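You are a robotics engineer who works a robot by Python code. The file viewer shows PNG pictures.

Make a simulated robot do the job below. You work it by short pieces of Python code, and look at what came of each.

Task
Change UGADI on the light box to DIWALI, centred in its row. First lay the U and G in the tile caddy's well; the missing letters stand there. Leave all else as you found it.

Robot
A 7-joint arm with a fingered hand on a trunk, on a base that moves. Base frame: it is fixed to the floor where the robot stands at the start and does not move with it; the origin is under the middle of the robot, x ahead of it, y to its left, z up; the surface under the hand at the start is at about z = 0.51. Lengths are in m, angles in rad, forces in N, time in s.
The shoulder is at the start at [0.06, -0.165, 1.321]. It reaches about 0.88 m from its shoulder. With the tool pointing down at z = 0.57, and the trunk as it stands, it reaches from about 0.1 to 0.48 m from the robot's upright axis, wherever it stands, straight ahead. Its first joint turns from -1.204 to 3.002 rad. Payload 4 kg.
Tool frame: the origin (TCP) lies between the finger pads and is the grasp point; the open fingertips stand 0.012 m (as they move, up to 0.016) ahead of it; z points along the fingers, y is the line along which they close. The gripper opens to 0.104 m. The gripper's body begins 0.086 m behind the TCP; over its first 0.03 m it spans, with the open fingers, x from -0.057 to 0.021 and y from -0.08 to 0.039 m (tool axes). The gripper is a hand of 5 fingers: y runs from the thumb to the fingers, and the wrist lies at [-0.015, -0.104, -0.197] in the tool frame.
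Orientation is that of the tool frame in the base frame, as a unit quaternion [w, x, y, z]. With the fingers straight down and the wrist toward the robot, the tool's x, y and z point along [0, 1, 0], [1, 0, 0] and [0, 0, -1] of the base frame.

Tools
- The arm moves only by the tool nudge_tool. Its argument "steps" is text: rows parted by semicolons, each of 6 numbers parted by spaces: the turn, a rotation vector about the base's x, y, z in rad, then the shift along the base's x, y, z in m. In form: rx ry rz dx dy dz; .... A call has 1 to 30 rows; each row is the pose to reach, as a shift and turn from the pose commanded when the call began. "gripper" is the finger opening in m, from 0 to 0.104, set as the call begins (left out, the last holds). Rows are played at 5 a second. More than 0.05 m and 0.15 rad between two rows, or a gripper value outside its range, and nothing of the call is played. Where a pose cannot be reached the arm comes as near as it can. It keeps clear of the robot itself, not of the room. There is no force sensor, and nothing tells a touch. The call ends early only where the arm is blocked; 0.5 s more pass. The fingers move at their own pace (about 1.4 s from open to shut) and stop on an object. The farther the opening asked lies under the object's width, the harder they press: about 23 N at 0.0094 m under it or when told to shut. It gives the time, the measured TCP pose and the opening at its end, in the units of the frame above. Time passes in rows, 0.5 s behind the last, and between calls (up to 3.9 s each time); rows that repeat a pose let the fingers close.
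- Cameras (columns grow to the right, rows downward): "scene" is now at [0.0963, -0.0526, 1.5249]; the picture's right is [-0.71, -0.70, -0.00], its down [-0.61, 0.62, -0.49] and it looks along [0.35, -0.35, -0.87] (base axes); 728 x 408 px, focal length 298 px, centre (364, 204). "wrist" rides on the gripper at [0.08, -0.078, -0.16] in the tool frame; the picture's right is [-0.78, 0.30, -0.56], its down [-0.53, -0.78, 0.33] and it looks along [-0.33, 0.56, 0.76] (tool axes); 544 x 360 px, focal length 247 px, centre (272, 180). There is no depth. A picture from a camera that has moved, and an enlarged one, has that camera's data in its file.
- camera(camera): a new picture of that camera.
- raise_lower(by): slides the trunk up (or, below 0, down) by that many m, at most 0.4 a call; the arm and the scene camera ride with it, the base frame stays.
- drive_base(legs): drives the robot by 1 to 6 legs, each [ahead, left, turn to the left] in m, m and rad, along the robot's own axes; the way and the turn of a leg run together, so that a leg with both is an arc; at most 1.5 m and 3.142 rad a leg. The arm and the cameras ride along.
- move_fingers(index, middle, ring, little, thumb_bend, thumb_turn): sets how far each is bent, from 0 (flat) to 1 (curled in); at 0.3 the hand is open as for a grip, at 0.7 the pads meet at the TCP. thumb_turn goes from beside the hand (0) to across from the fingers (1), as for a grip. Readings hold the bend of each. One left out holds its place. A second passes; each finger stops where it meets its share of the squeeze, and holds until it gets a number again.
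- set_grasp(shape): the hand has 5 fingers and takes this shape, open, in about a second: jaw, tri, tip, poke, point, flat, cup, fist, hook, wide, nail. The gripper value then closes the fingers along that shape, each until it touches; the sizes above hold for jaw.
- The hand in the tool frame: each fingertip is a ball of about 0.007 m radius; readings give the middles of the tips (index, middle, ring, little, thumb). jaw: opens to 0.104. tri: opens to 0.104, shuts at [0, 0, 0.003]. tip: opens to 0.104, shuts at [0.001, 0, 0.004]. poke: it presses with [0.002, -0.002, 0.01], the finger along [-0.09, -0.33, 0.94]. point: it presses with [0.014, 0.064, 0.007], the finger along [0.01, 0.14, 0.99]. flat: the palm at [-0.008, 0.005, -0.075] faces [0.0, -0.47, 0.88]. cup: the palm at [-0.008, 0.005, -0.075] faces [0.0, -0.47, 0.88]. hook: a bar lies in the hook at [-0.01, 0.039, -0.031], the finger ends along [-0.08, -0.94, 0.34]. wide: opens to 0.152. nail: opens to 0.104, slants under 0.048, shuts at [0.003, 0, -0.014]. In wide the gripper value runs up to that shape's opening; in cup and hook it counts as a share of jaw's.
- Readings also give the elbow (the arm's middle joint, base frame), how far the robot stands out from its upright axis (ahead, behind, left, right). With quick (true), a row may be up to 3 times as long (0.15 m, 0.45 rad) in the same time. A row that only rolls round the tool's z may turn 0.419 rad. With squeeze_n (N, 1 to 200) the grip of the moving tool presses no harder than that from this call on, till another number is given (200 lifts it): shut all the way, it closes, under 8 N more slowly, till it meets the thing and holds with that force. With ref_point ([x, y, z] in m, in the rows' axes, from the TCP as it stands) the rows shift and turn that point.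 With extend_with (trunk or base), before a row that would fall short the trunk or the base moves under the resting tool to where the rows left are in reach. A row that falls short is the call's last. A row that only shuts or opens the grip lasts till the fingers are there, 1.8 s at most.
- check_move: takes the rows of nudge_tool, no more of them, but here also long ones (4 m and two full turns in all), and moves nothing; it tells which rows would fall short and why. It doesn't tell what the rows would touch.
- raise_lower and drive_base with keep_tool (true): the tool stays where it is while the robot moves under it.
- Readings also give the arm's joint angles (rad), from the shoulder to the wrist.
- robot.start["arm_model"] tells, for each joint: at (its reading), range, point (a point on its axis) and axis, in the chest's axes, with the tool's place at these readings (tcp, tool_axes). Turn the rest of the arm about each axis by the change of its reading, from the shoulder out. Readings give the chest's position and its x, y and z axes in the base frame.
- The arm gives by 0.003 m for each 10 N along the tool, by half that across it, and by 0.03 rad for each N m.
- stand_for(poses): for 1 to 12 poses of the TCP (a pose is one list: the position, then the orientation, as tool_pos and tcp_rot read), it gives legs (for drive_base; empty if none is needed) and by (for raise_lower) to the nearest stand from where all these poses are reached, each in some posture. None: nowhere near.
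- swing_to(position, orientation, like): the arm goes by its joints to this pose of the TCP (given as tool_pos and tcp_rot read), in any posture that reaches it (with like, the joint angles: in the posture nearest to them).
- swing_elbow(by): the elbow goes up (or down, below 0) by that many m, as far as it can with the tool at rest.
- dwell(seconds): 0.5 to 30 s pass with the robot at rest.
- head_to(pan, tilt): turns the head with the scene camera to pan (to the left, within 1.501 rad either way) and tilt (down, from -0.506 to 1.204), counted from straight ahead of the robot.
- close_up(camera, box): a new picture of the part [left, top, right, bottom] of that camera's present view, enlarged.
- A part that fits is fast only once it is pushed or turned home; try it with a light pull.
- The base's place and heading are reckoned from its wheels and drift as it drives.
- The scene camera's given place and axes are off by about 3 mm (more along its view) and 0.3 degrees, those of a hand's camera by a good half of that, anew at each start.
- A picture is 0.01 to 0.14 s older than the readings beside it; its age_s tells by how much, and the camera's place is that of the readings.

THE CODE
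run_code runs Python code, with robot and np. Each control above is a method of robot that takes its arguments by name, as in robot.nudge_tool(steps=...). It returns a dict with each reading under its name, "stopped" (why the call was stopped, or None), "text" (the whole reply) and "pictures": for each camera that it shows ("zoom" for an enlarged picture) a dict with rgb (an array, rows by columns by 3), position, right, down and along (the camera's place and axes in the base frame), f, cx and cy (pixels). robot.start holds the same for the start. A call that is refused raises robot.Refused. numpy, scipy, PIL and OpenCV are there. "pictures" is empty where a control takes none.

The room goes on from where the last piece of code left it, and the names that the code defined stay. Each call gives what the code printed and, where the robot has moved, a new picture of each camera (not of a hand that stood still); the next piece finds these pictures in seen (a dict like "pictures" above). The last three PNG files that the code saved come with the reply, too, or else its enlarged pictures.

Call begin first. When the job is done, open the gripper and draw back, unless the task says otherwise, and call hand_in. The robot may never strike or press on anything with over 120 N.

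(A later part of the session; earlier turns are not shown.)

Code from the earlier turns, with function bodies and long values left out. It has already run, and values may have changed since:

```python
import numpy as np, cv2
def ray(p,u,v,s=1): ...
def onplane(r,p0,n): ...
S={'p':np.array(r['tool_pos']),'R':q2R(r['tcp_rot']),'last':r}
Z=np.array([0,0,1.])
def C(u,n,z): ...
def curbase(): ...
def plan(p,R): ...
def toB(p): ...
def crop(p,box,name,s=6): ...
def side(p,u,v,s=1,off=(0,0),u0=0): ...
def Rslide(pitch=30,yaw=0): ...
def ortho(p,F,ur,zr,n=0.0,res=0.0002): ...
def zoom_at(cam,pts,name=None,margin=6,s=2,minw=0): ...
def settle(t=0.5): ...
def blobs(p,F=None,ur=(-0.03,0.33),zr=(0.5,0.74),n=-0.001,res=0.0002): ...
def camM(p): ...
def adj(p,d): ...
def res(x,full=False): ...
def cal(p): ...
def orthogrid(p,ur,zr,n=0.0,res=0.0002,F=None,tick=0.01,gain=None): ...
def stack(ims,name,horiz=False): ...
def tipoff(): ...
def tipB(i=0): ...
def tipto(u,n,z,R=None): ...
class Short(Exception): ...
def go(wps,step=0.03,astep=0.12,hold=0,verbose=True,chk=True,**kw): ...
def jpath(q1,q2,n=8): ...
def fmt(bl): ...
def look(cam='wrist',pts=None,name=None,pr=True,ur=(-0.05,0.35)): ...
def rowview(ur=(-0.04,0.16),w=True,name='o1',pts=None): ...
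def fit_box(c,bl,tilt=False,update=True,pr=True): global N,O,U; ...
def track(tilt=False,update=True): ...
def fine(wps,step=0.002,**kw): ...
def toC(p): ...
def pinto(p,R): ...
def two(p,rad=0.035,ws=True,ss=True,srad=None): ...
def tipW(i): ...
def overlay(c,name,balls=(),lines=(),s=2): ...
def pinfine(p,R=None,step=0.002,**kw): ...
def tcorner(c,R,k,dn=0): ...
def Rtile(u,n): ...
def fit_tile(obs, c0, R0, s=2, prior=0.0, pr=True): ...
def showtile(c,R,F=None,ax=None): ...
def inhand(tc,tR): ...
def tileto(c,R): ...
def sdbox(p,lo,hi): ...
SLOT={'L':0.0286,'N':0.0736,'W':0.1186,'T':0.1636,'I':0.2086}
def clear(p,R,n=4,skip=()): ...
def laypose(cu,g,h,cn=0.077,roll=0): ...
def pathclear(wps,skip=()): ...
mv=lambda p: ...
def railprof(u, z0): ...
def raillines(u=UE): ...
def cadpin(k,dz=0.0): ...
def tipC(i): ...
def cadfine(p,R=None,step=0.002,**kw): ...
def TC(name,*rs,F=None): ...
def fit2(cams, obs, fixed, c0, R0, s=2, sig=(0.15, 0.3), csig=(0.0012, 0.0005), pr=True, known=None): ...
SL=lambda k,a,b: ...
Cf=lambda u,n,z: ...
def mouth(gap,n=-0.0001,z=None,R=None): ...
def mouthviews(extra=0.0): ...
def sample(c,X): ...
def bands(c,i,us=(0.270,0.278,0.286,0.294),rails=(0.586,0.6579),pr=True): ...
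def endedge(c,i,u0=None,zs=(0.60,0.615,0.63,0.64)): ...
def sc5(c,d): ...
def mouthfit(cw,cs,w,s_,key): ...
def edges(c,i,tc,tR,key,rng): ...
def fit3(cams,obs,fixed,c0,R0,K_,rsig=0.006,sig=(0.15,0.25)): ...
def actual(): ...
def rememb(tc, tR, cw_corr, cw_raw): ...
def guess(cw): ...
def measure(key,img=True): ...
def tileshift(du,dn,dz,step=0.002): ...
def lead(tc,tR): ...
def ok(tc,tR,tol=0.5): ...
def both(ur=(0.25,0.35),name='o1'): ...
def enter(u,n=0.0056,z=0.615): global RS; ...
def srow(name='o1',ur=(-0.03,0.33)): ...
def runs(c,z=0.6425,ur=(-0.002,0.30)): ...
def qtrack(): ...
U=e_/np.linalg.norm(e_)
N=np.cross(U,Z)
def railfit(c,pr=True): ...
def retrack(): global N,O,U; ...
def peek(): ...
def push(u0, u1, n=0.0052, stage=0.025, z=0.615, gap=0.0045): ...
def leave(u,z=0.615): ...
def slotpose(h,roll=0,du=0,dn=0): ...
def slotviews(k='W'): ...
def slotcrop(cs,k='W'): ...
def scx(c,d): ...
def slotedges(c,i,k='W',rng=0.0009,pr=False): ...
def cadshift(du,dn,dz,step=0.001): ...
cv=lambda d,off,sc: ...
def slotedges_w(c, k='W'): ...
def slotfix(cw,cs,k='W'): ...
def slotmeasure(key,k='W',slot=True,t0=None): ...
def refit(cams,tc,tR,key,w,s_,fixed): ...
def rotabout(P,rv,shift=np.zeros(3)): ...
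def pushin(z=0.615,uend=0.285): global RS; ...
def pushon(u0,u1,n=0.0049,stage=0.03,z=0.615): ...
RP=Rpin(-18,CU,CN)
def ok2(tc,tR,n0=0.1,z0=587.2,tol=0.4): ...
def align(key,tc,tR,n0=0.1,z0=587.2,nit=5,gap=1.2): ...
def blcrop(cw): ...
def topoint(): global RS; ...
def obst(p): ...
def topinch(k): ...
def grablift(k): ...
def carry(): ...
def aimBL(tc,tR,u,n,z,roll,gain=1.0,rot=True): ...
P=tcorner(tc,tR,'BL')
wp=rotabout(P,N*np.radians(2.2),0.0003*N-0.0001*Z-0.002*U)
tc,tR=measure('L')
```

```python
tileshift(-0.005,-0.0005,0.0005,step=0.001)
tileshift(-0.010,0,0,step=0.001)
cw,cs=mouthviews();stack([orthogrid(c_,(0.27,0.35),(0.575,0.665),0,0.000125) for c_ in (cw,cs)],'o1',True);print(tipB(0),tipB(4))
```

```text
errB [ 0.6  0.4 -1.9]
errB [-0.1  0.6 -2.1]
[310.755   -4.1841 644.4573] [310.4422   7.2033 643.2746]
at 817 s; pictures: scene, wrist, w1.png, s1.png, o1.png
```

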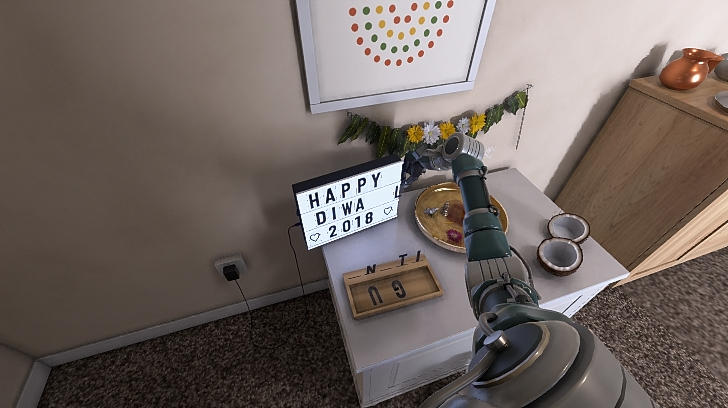

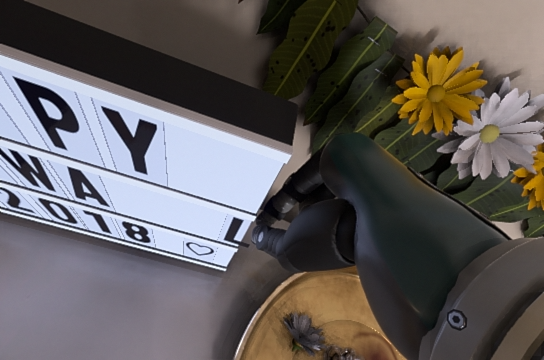

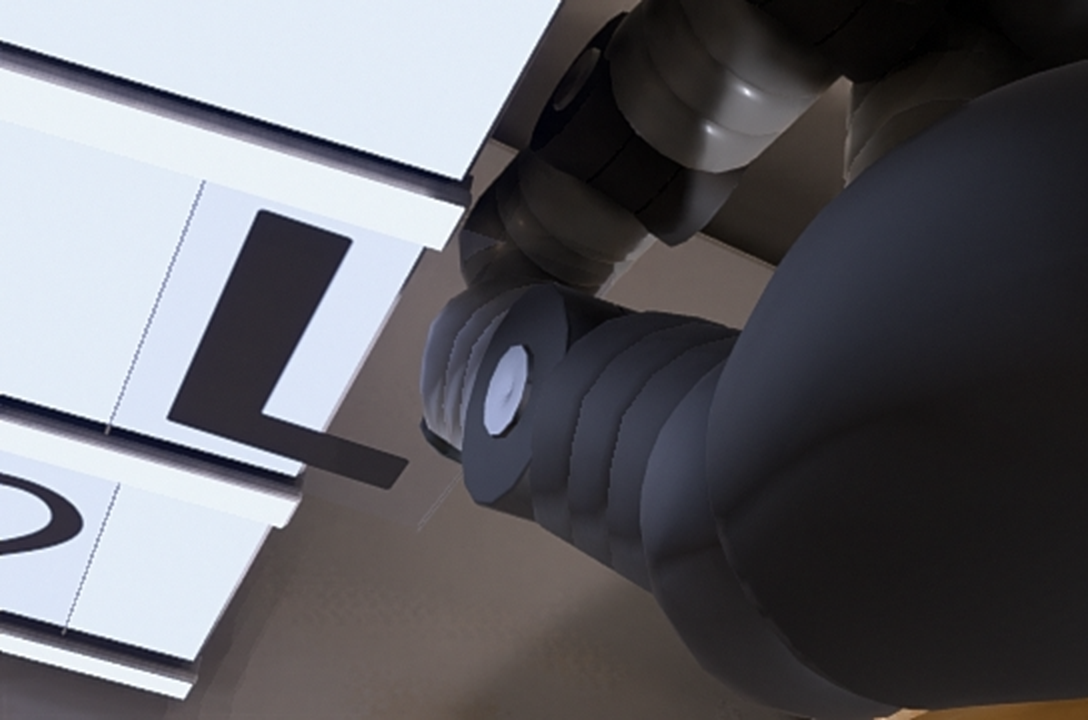

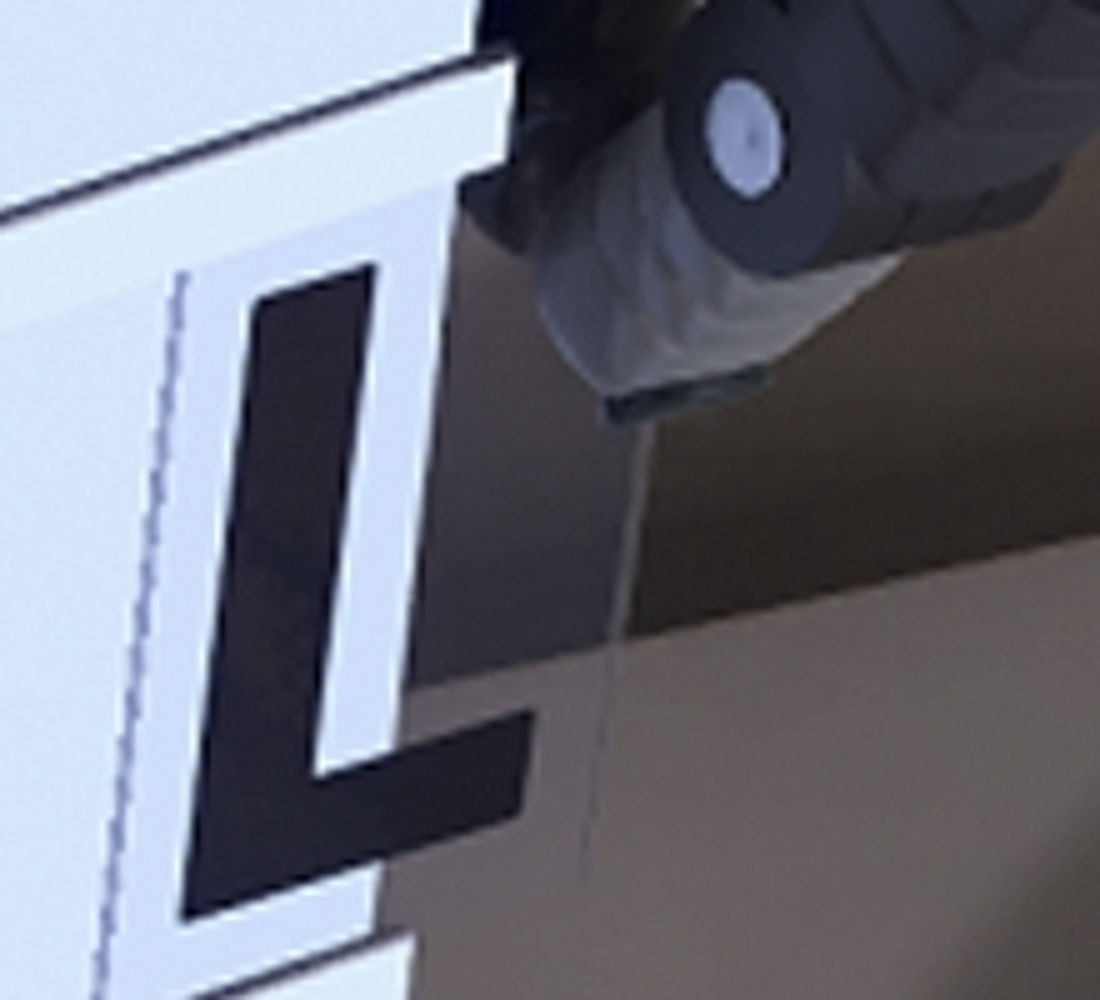

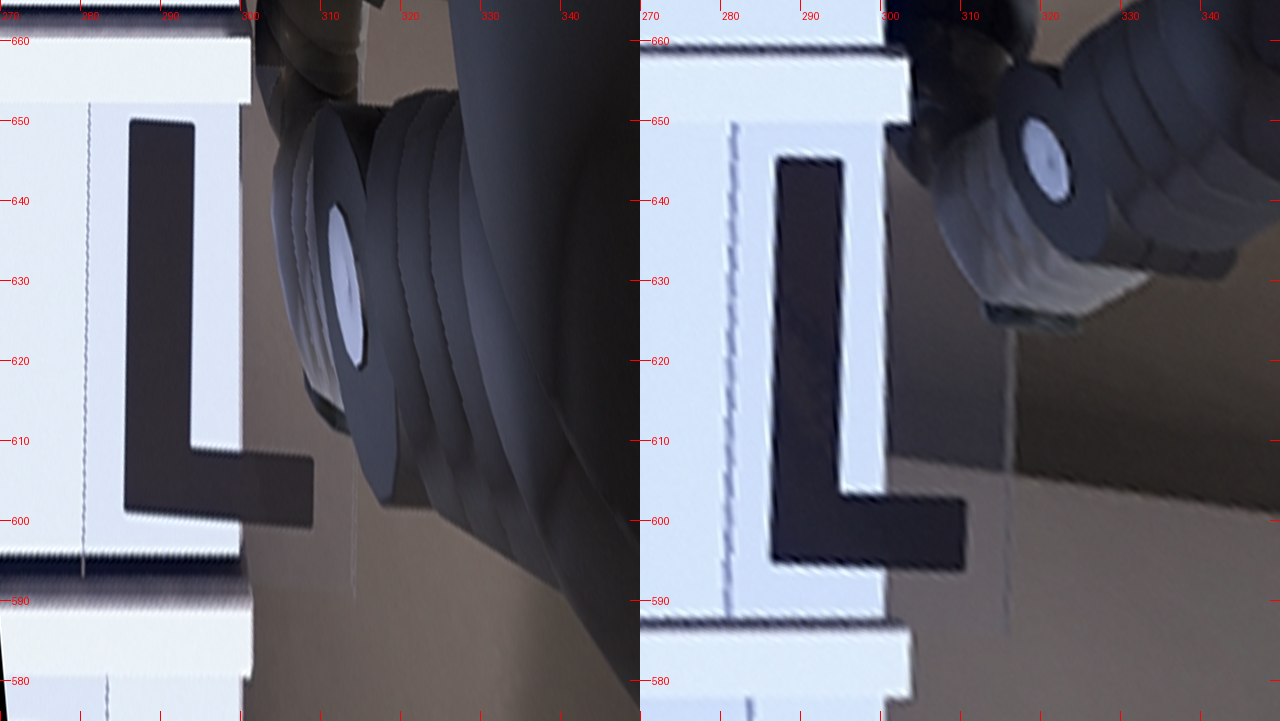

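```python
r=go([(S['p'],None)],hold=6,gripper=0.010,verbose=False);r=settle(0.8);print(r['finger_gap'],tipB(0),tipB(4))
go([(S['p']+0.025*U,None)],step=0.003,verbose=False);settle()
cw,cs=both();c=retrack();print(runs(c))
```

```text
0.0086 [311.1095 -10.6341 644.5863] [309.306   13.2776 643.1213]
rails: n=42 dnL 0.73 dnR 1.00 rms 0.11 upper-lower 0.20
moved since last L [-0.1  0. ] R [-0.1  0. ] | total L [ 8.7 -3. ] R [ 7.9 -2.8]
mid (53.6,620.8,983) (91.2,620.8,441) (131.3,620.8,1010) (170.6,620.8,808)
[(-2.0, 1.4), (40.6, 63.2), (86.8, 95.4), (116.2, 122.5), (128.2, 134.5), (140.2, 146.4), (165.4, 175.6), (285.9, 293.8)]
at 823 s; pictures: scene, wrist, o1.png
```

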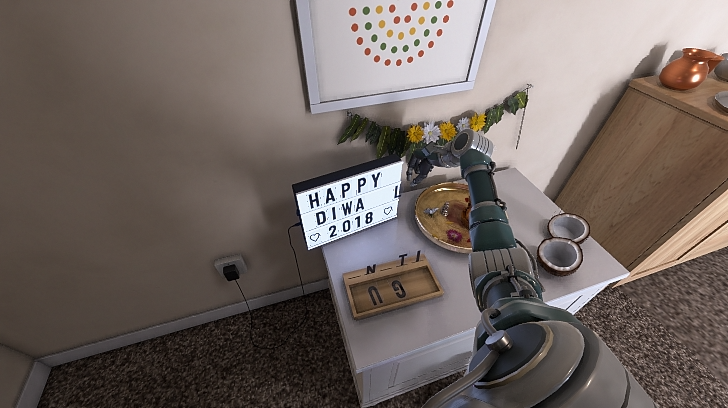

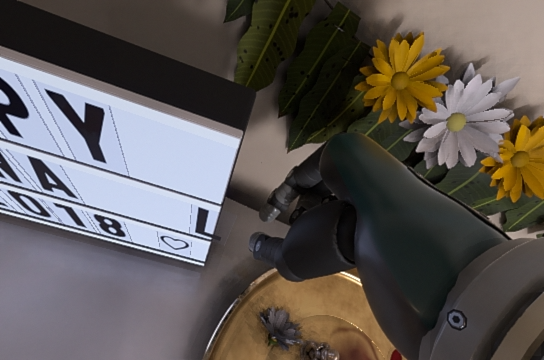

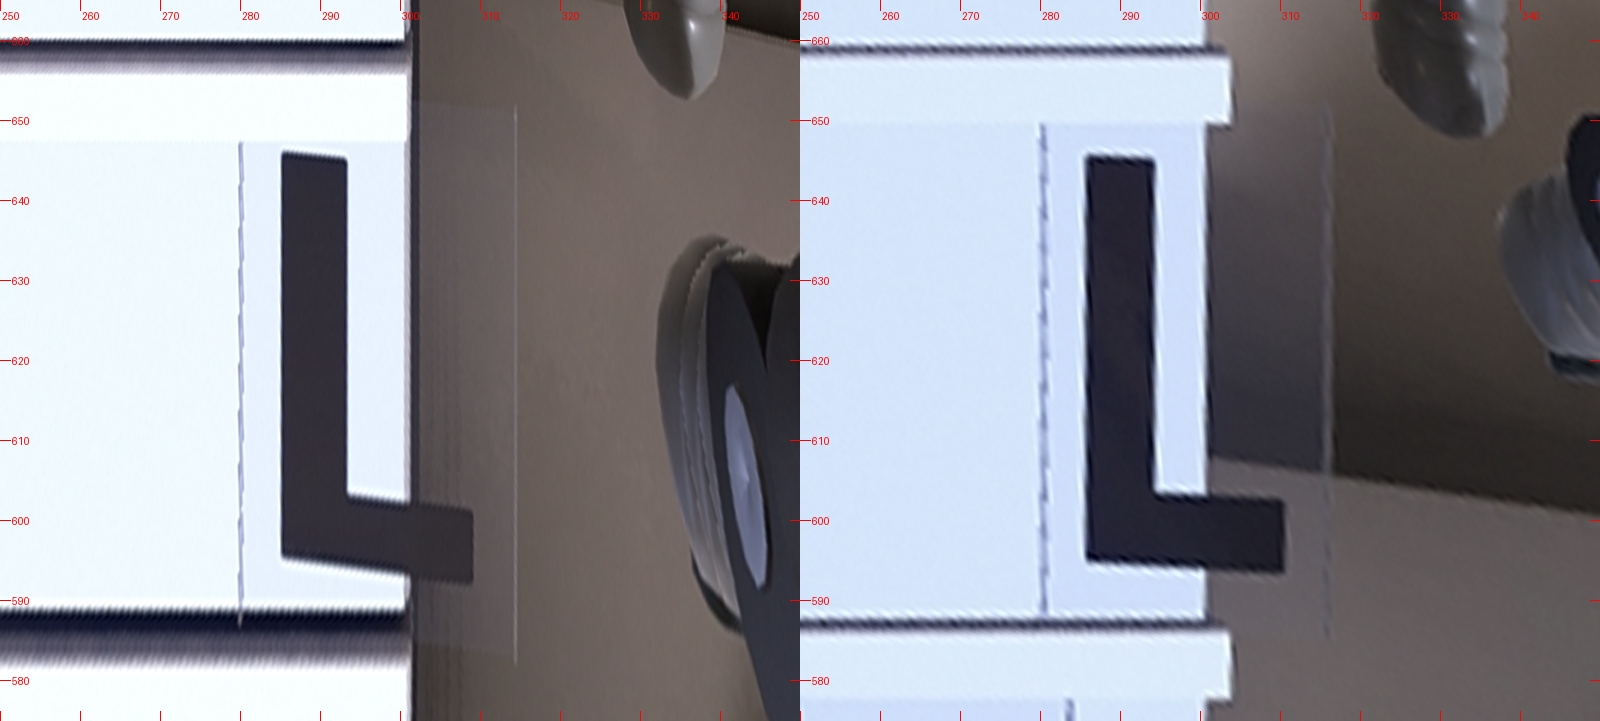

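```python
topoint()
pushin()
```

```text
path clear (29.1, 'iTip', 'box')
[-0.143, 0.195, -0.084, 2.025, -0.86, -1.262, 2.368] [0.024, -0.3635, 0.6637]
[0.0137, 0.0629, -0.0002] [0.28, 1.0, 1.0, 1.0, 0.97, 0.87]
path clear (-7.1, 'iTip', 'box')
tip [329.8   0.4 614.7] [0.0137, 0.0629, -0.0002] 0.28 errB [ 0.9 -1.5 -0.4]
tip [312.7   1.3 612.2] [0.0137, 0.0629, -0.0002] 0.28 errB [ 0.3 -0.7 -2.9]
[(216.9, 241.0), (277.9, 285.7)] [0.  0.1]
tip [286.1   3.6 613.8] [0.0133, 0.0615, -0.0003] 0.29 errB [-0.4 -1.5 -1. ]
[(200.0, 210.3), (256.3, 264.3)] [ 0.2 -2.1]
at 847 s; pictures: scene, wrist, 1807_zoom.png, 1812_zoom.png
```

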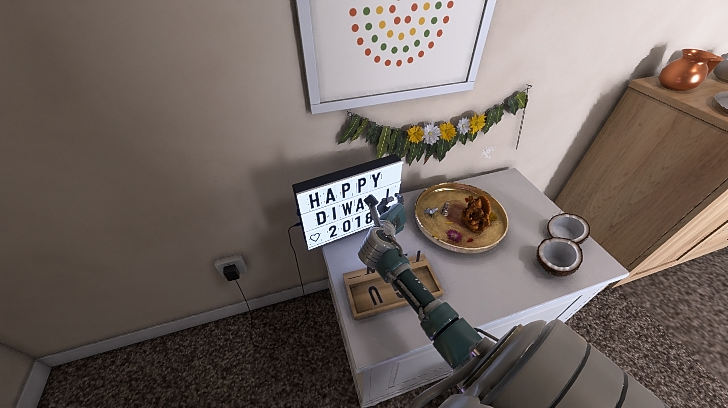

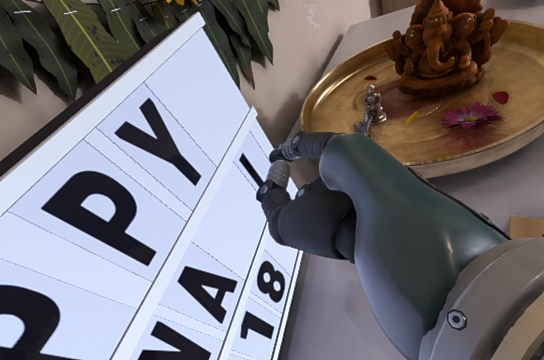

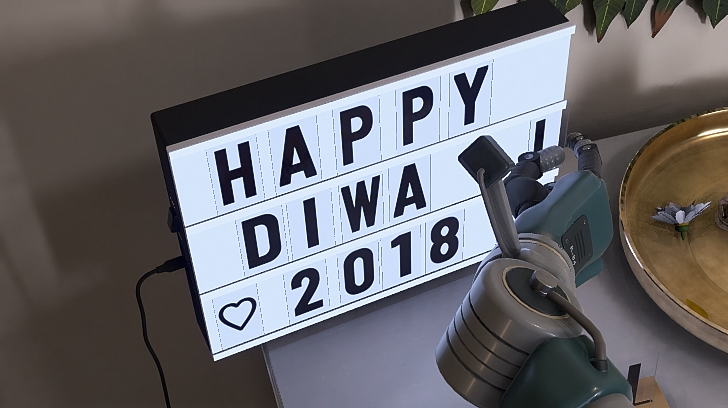

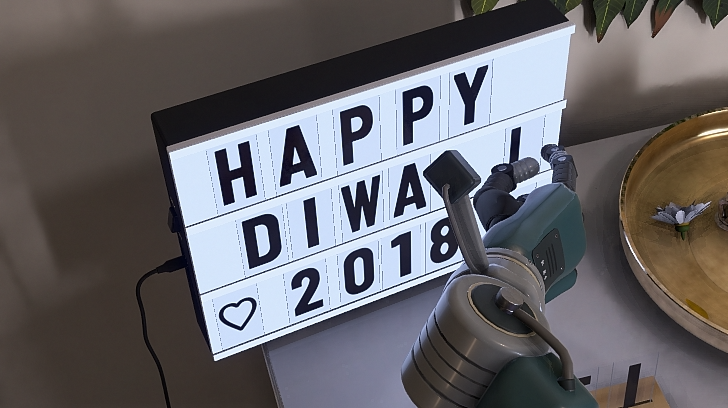

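```python
u=pushon(0.285,0.228,n=0.0047)
c=retrack();print(runs(c))
```

```text
edge->255.0 errB [ 1.  -0.5  0.4] box dn here -0.6 lean 0.2 [(226.6, 234.6)]
edge->228.0 errB [-0.8 -0.7 -2. ] box dn here -0.6 lean 0.2 [(206.2, 213.9)]
rails: n=36 dnL 0.61 dnR 1.43 rms 0.10 upper-lower 0.20
moved since last L [-0.3  0.1] R [ 0.8 -0.1] | total L [ 8.4 -2.9] R [ 8.7 -2.9]
mid (53.7,620.9,983) (91.2,621.0,439) (218.4,620.8,552)
[(-2.0, 1.5), (40.7, 63.4), (87.0, 95.4), (116.3, 122.6), (128.3, 134.6), (140.3, 146.5), (165.6, 175.7), (206.6, 214.7)]
at 857 s; pictures: scene, wrist, 1818_zoom.png, 1823_zoom.png, 1830_zoom.png
```

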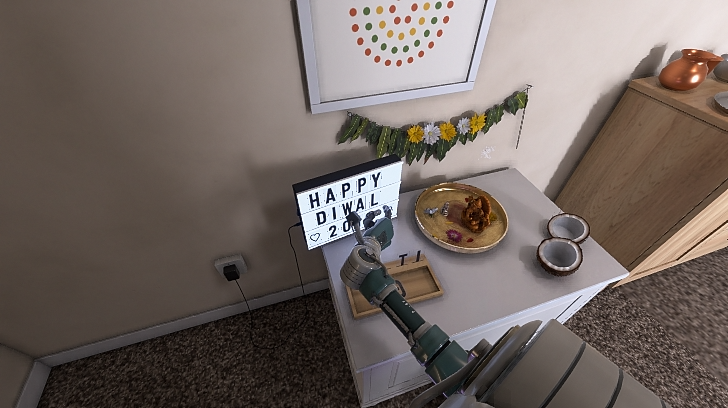

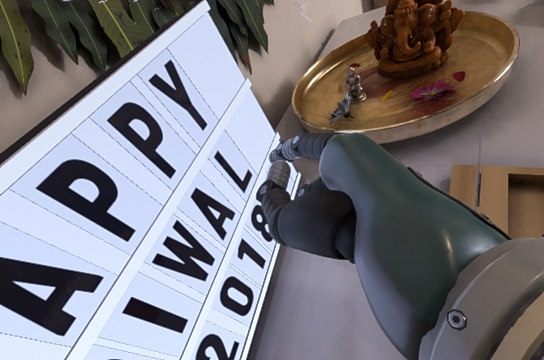

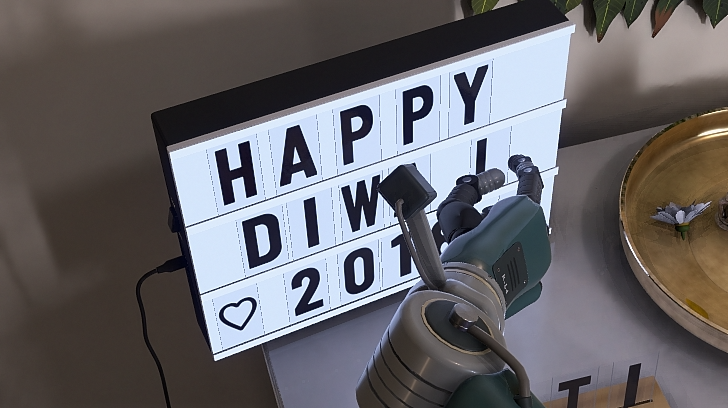

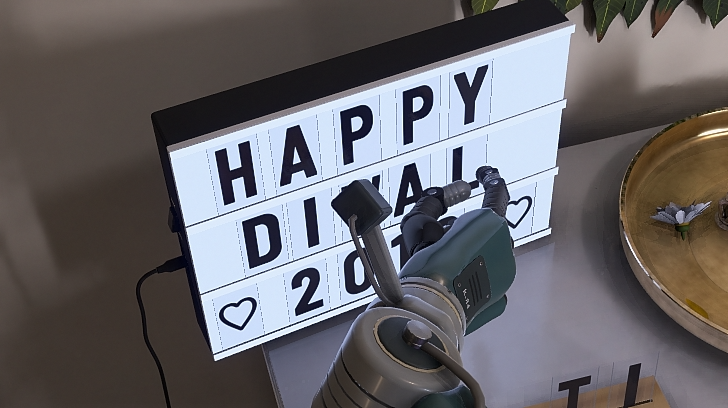

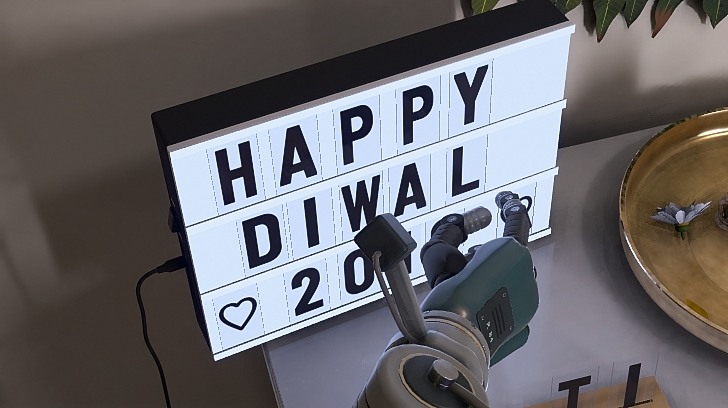

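```python
u=push(0.23555,0.2268,gap=0.005,n=0.0048)
c=retrack();print(runs(c))
```

```text
tip [241.1   5.  613.8] [0.0141, 0.062, 0.0008] 0.29 errB [ 0.6  1.  -1.3]
edge->226.8 errB [-0.3  0.8 -0.5] box dn here -0.1 lean 0.2 [(-2.0, 1.6), (40.8, 63.6), (87.1, 95.6), (115.9, 137.8), (140.2, 146.5), (165.5, 175.7), (197.8, 205.4)]
rails: n=36 dnL 0.57 dnR 1.49 rms 0.09 upper-lower 0.17
moved since last L [ 0.1 -0.1] R [ 0.1 -0.1] | total L [ 8.5 -3. ] R [ 8.8 -3. ]
mid (53.7,620.8,982) (91.2,620.9,440) (170.8,620.8,807) (209.5,620.8,552)
[(-2.0, 1.7), (40.8, 63.4), (87.1, 95.6), (116.3, 122.5), (128.2, 134.6), (140.3, 146.5), (165.6, 175.6), (197.9, 205.5)]
at 866 s; pictures: scene, wrist, 1844_zoom.png, 1851_zoom.png
```

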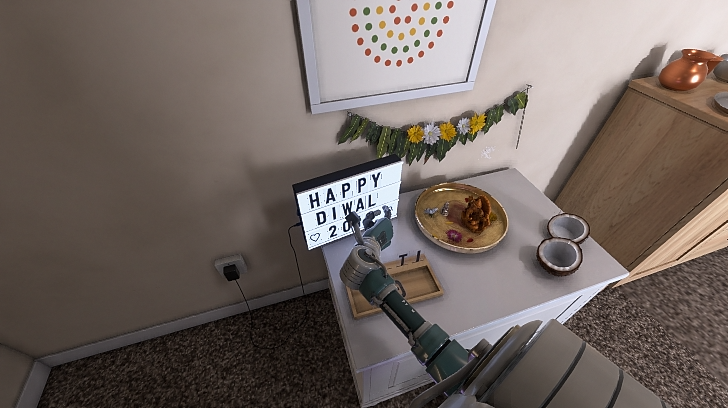

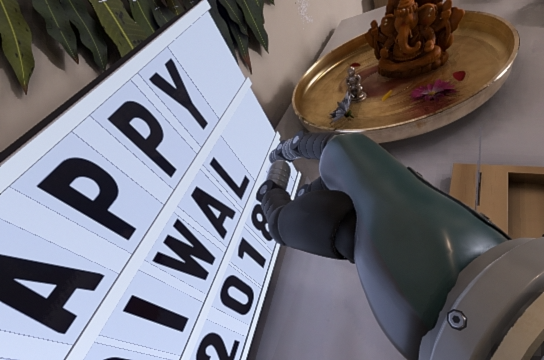

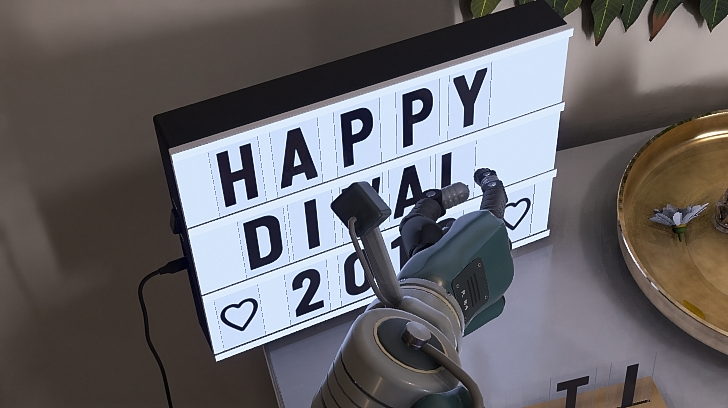

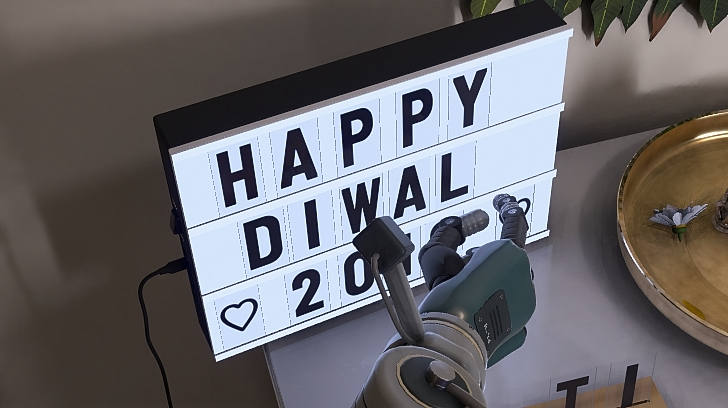

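```python
k='I'
print(clear(*pinto(C(SLOT[k]+0.011,0.0175,0.573),RP),n=6,skip=('tileI',)))
topinch(k)
cw,cs=slotviews(k);overlay(cs,'o2')
```

```text
[(29.7, 'iTip', 'tileT'), (32.2, 'tTip', 'tileT'), (34.9, 'tIP', 'tileT'), (35.3, 'iDIP', 'tileT'), (37.2, 'iTip', 'back'), (37.6, 'tTip', 'back')]
path clear (39.0, 'iTip', 'tileI')
[-0.183, 0.422, 0.836, 1.855, 0.857, -1.407, -0.068] [0.0094, -0.4541, 0.6968]
0.0129 [220.5   4.2 628. ] [220.4  32.5 628.9]
at 879 s; pictures: scene, wrist, w1.png, s1.png, o2.png
```

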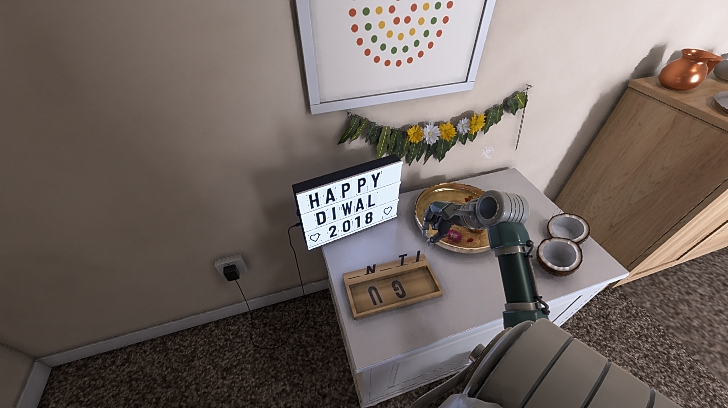

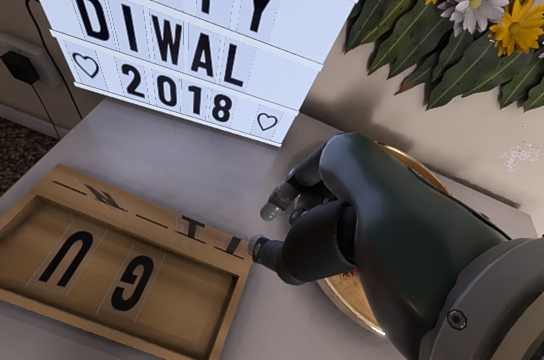

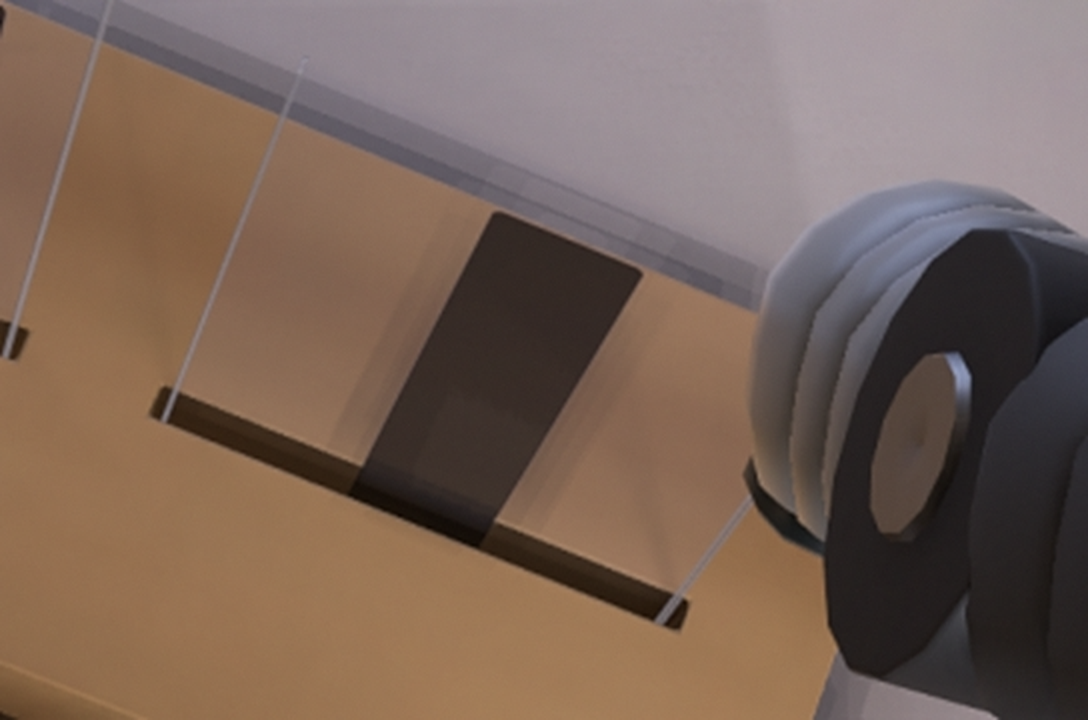

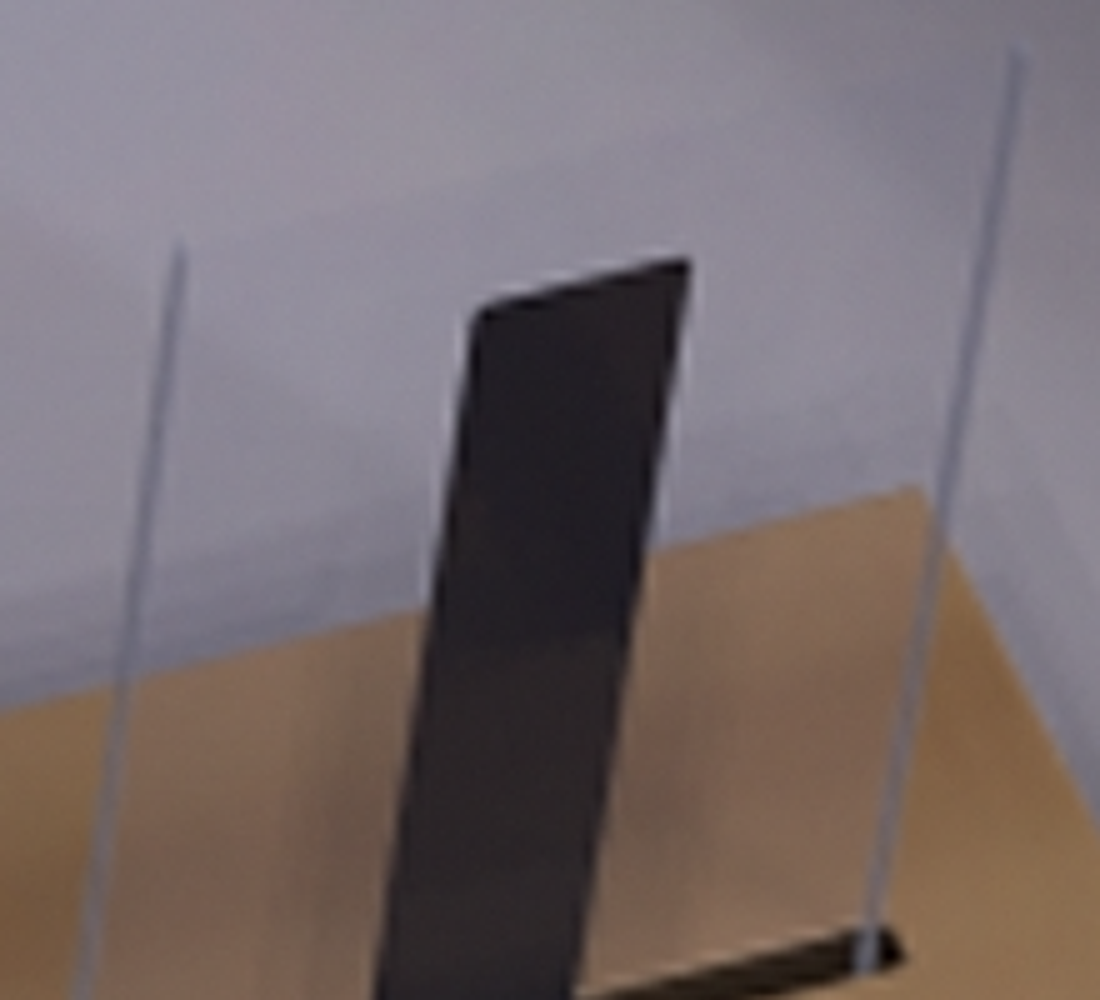

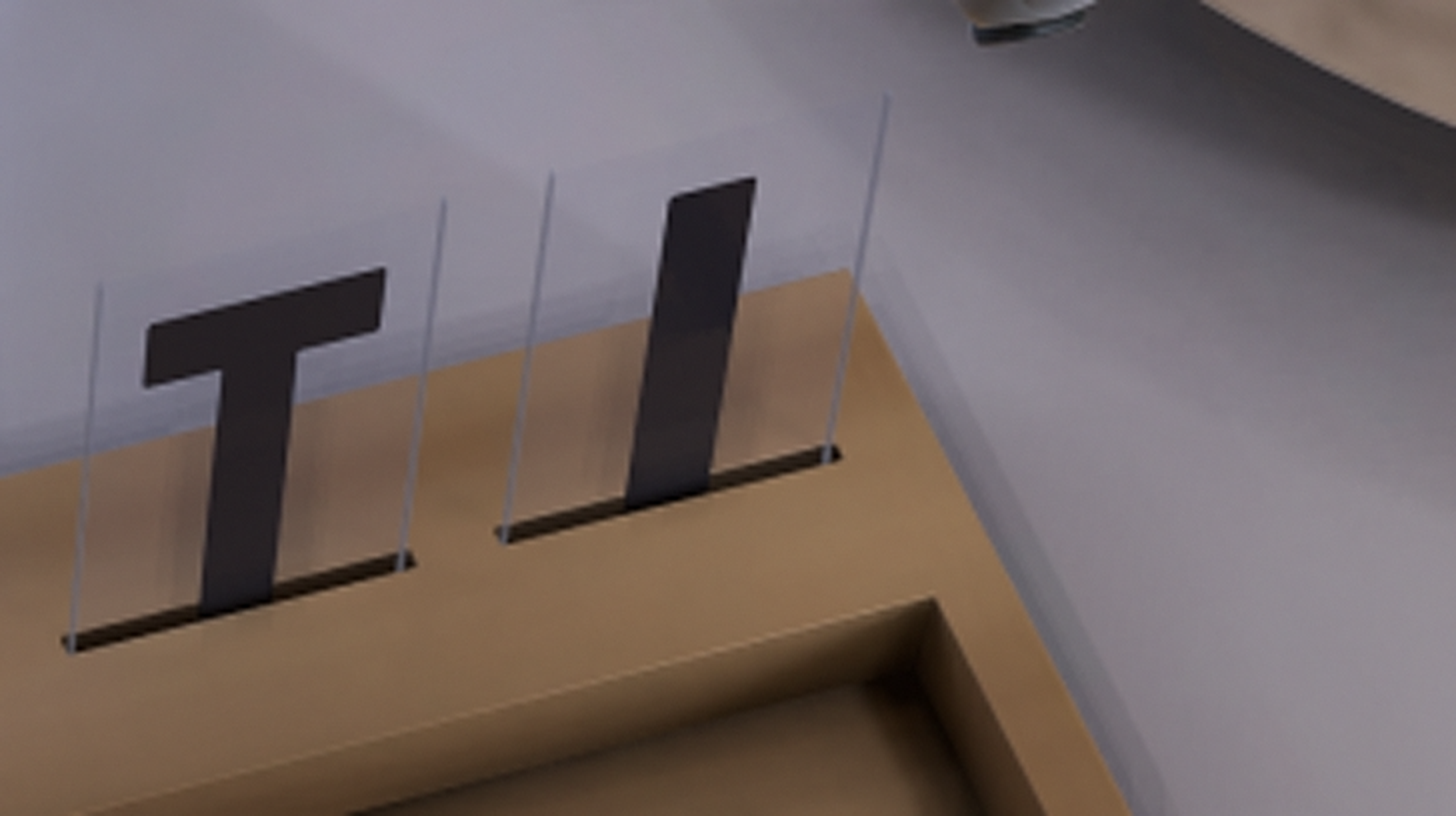

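```python
for j,px in (('TL',(552,173)),('TR',(886,95))):
    X=onplane(ray(cs,*px,2),C(0,0,0.5815),Z);print(j,(toC(X)*1000).round(1))
go([pinto(C(SLOT[k]+0.011,0.0172,0.597),RP)],step=0.008,verbose=False);settle()
cadfine(C(SLOT[k]+0.0113,0.0175,0.5735),RP)
cw,cs=slotviews(k);overlay(cs,'o2')
```

```text
TL [191.8  14.4 581.5]
TR [225.7  14.6 581.5]
idx [221.6   3.  572.6] thumb [221.5  31.3 573.5] gap 0.0129 errC [ 0.8 -0.3  0.1]
at 884 s; pictures: scene, wrist, w1.png, s1.png, o2.png
```

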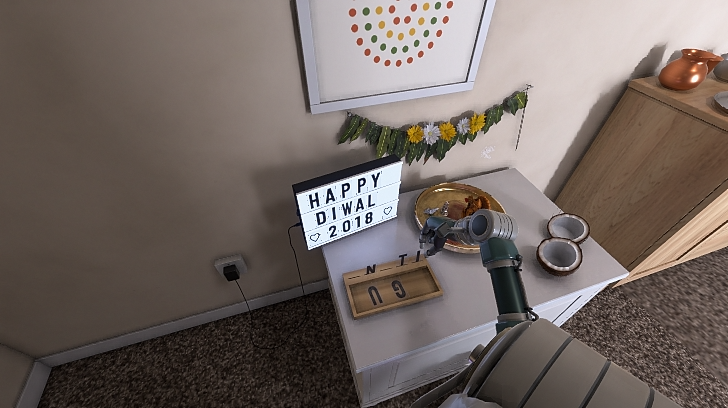

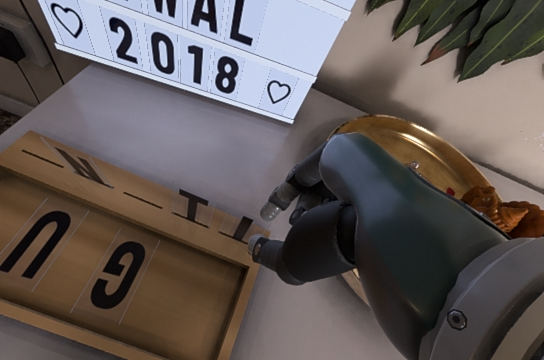

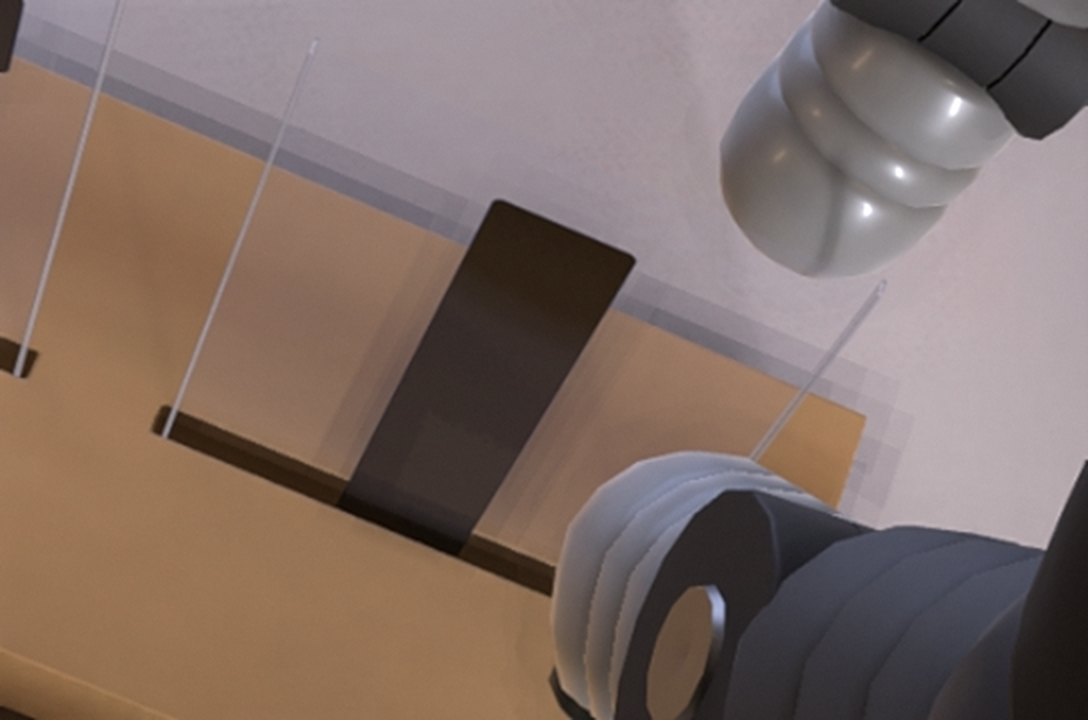

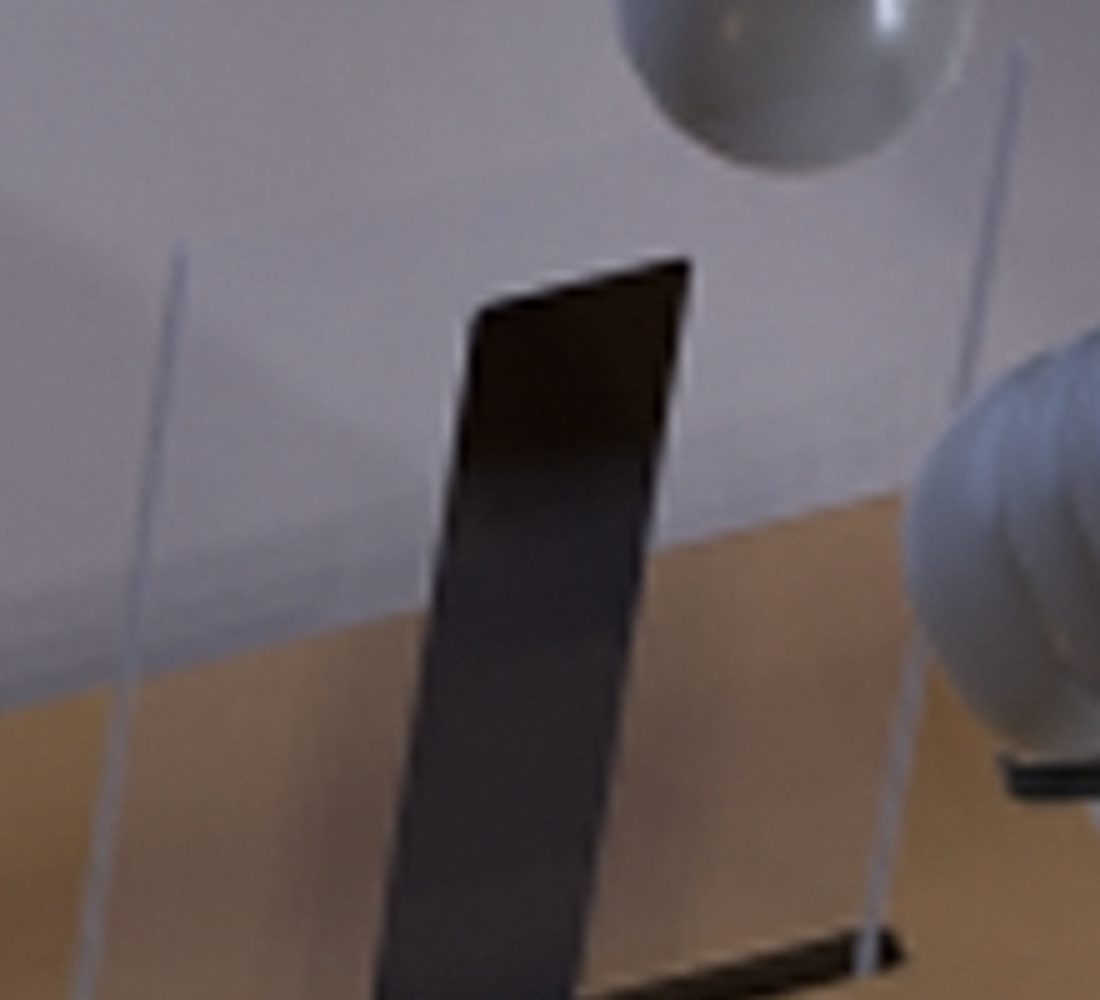

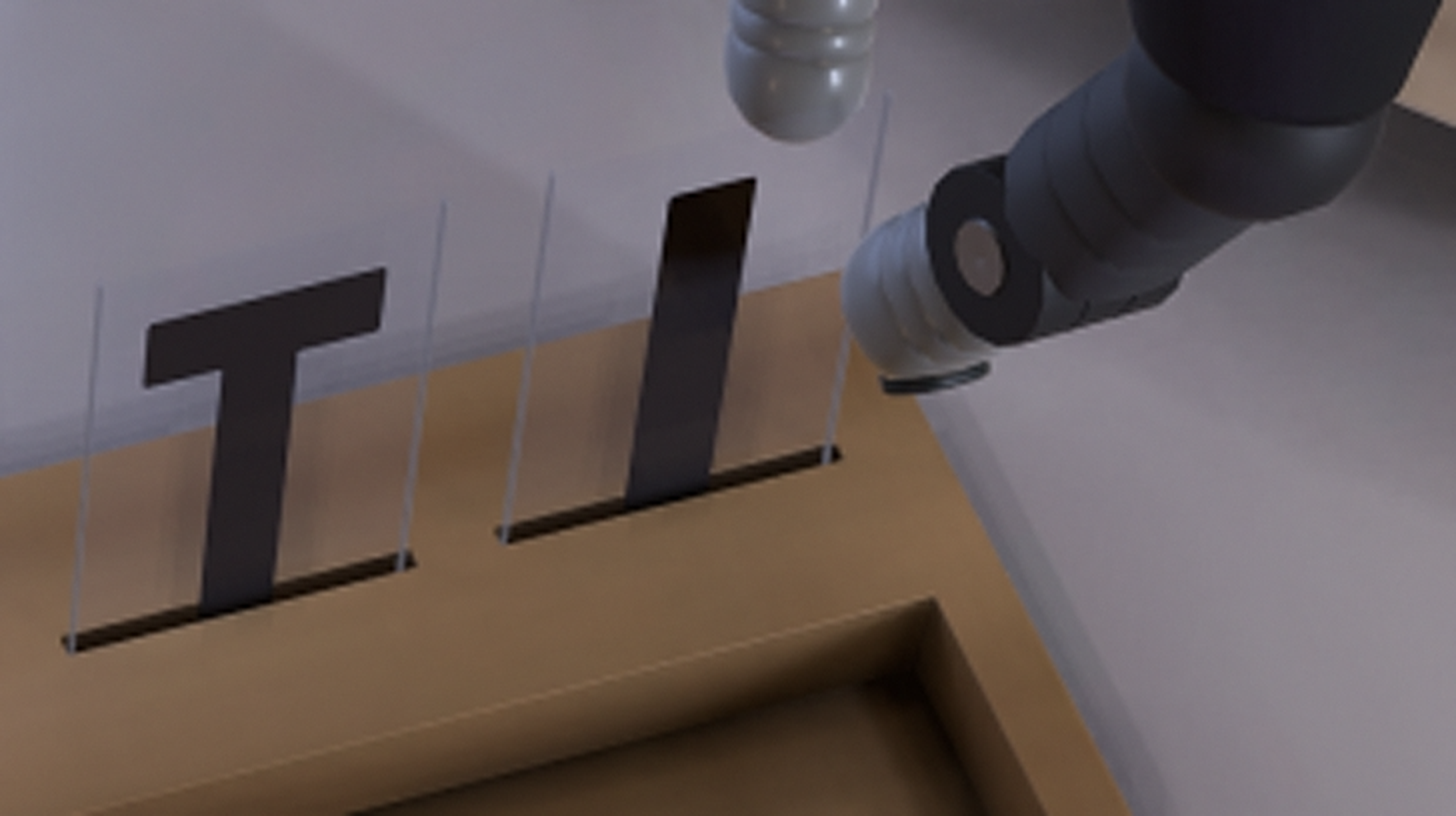

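```python
cw,cs=grablift(k)
```

```text
0.0 [219.5   9.7 573.9] [221.3  21.1 573.7]
0.0 [217.9  11.  602.6] [219.6  22.4 602.4]
at 891 s; pictures: scene, wrist, w1.png, s1.png
```

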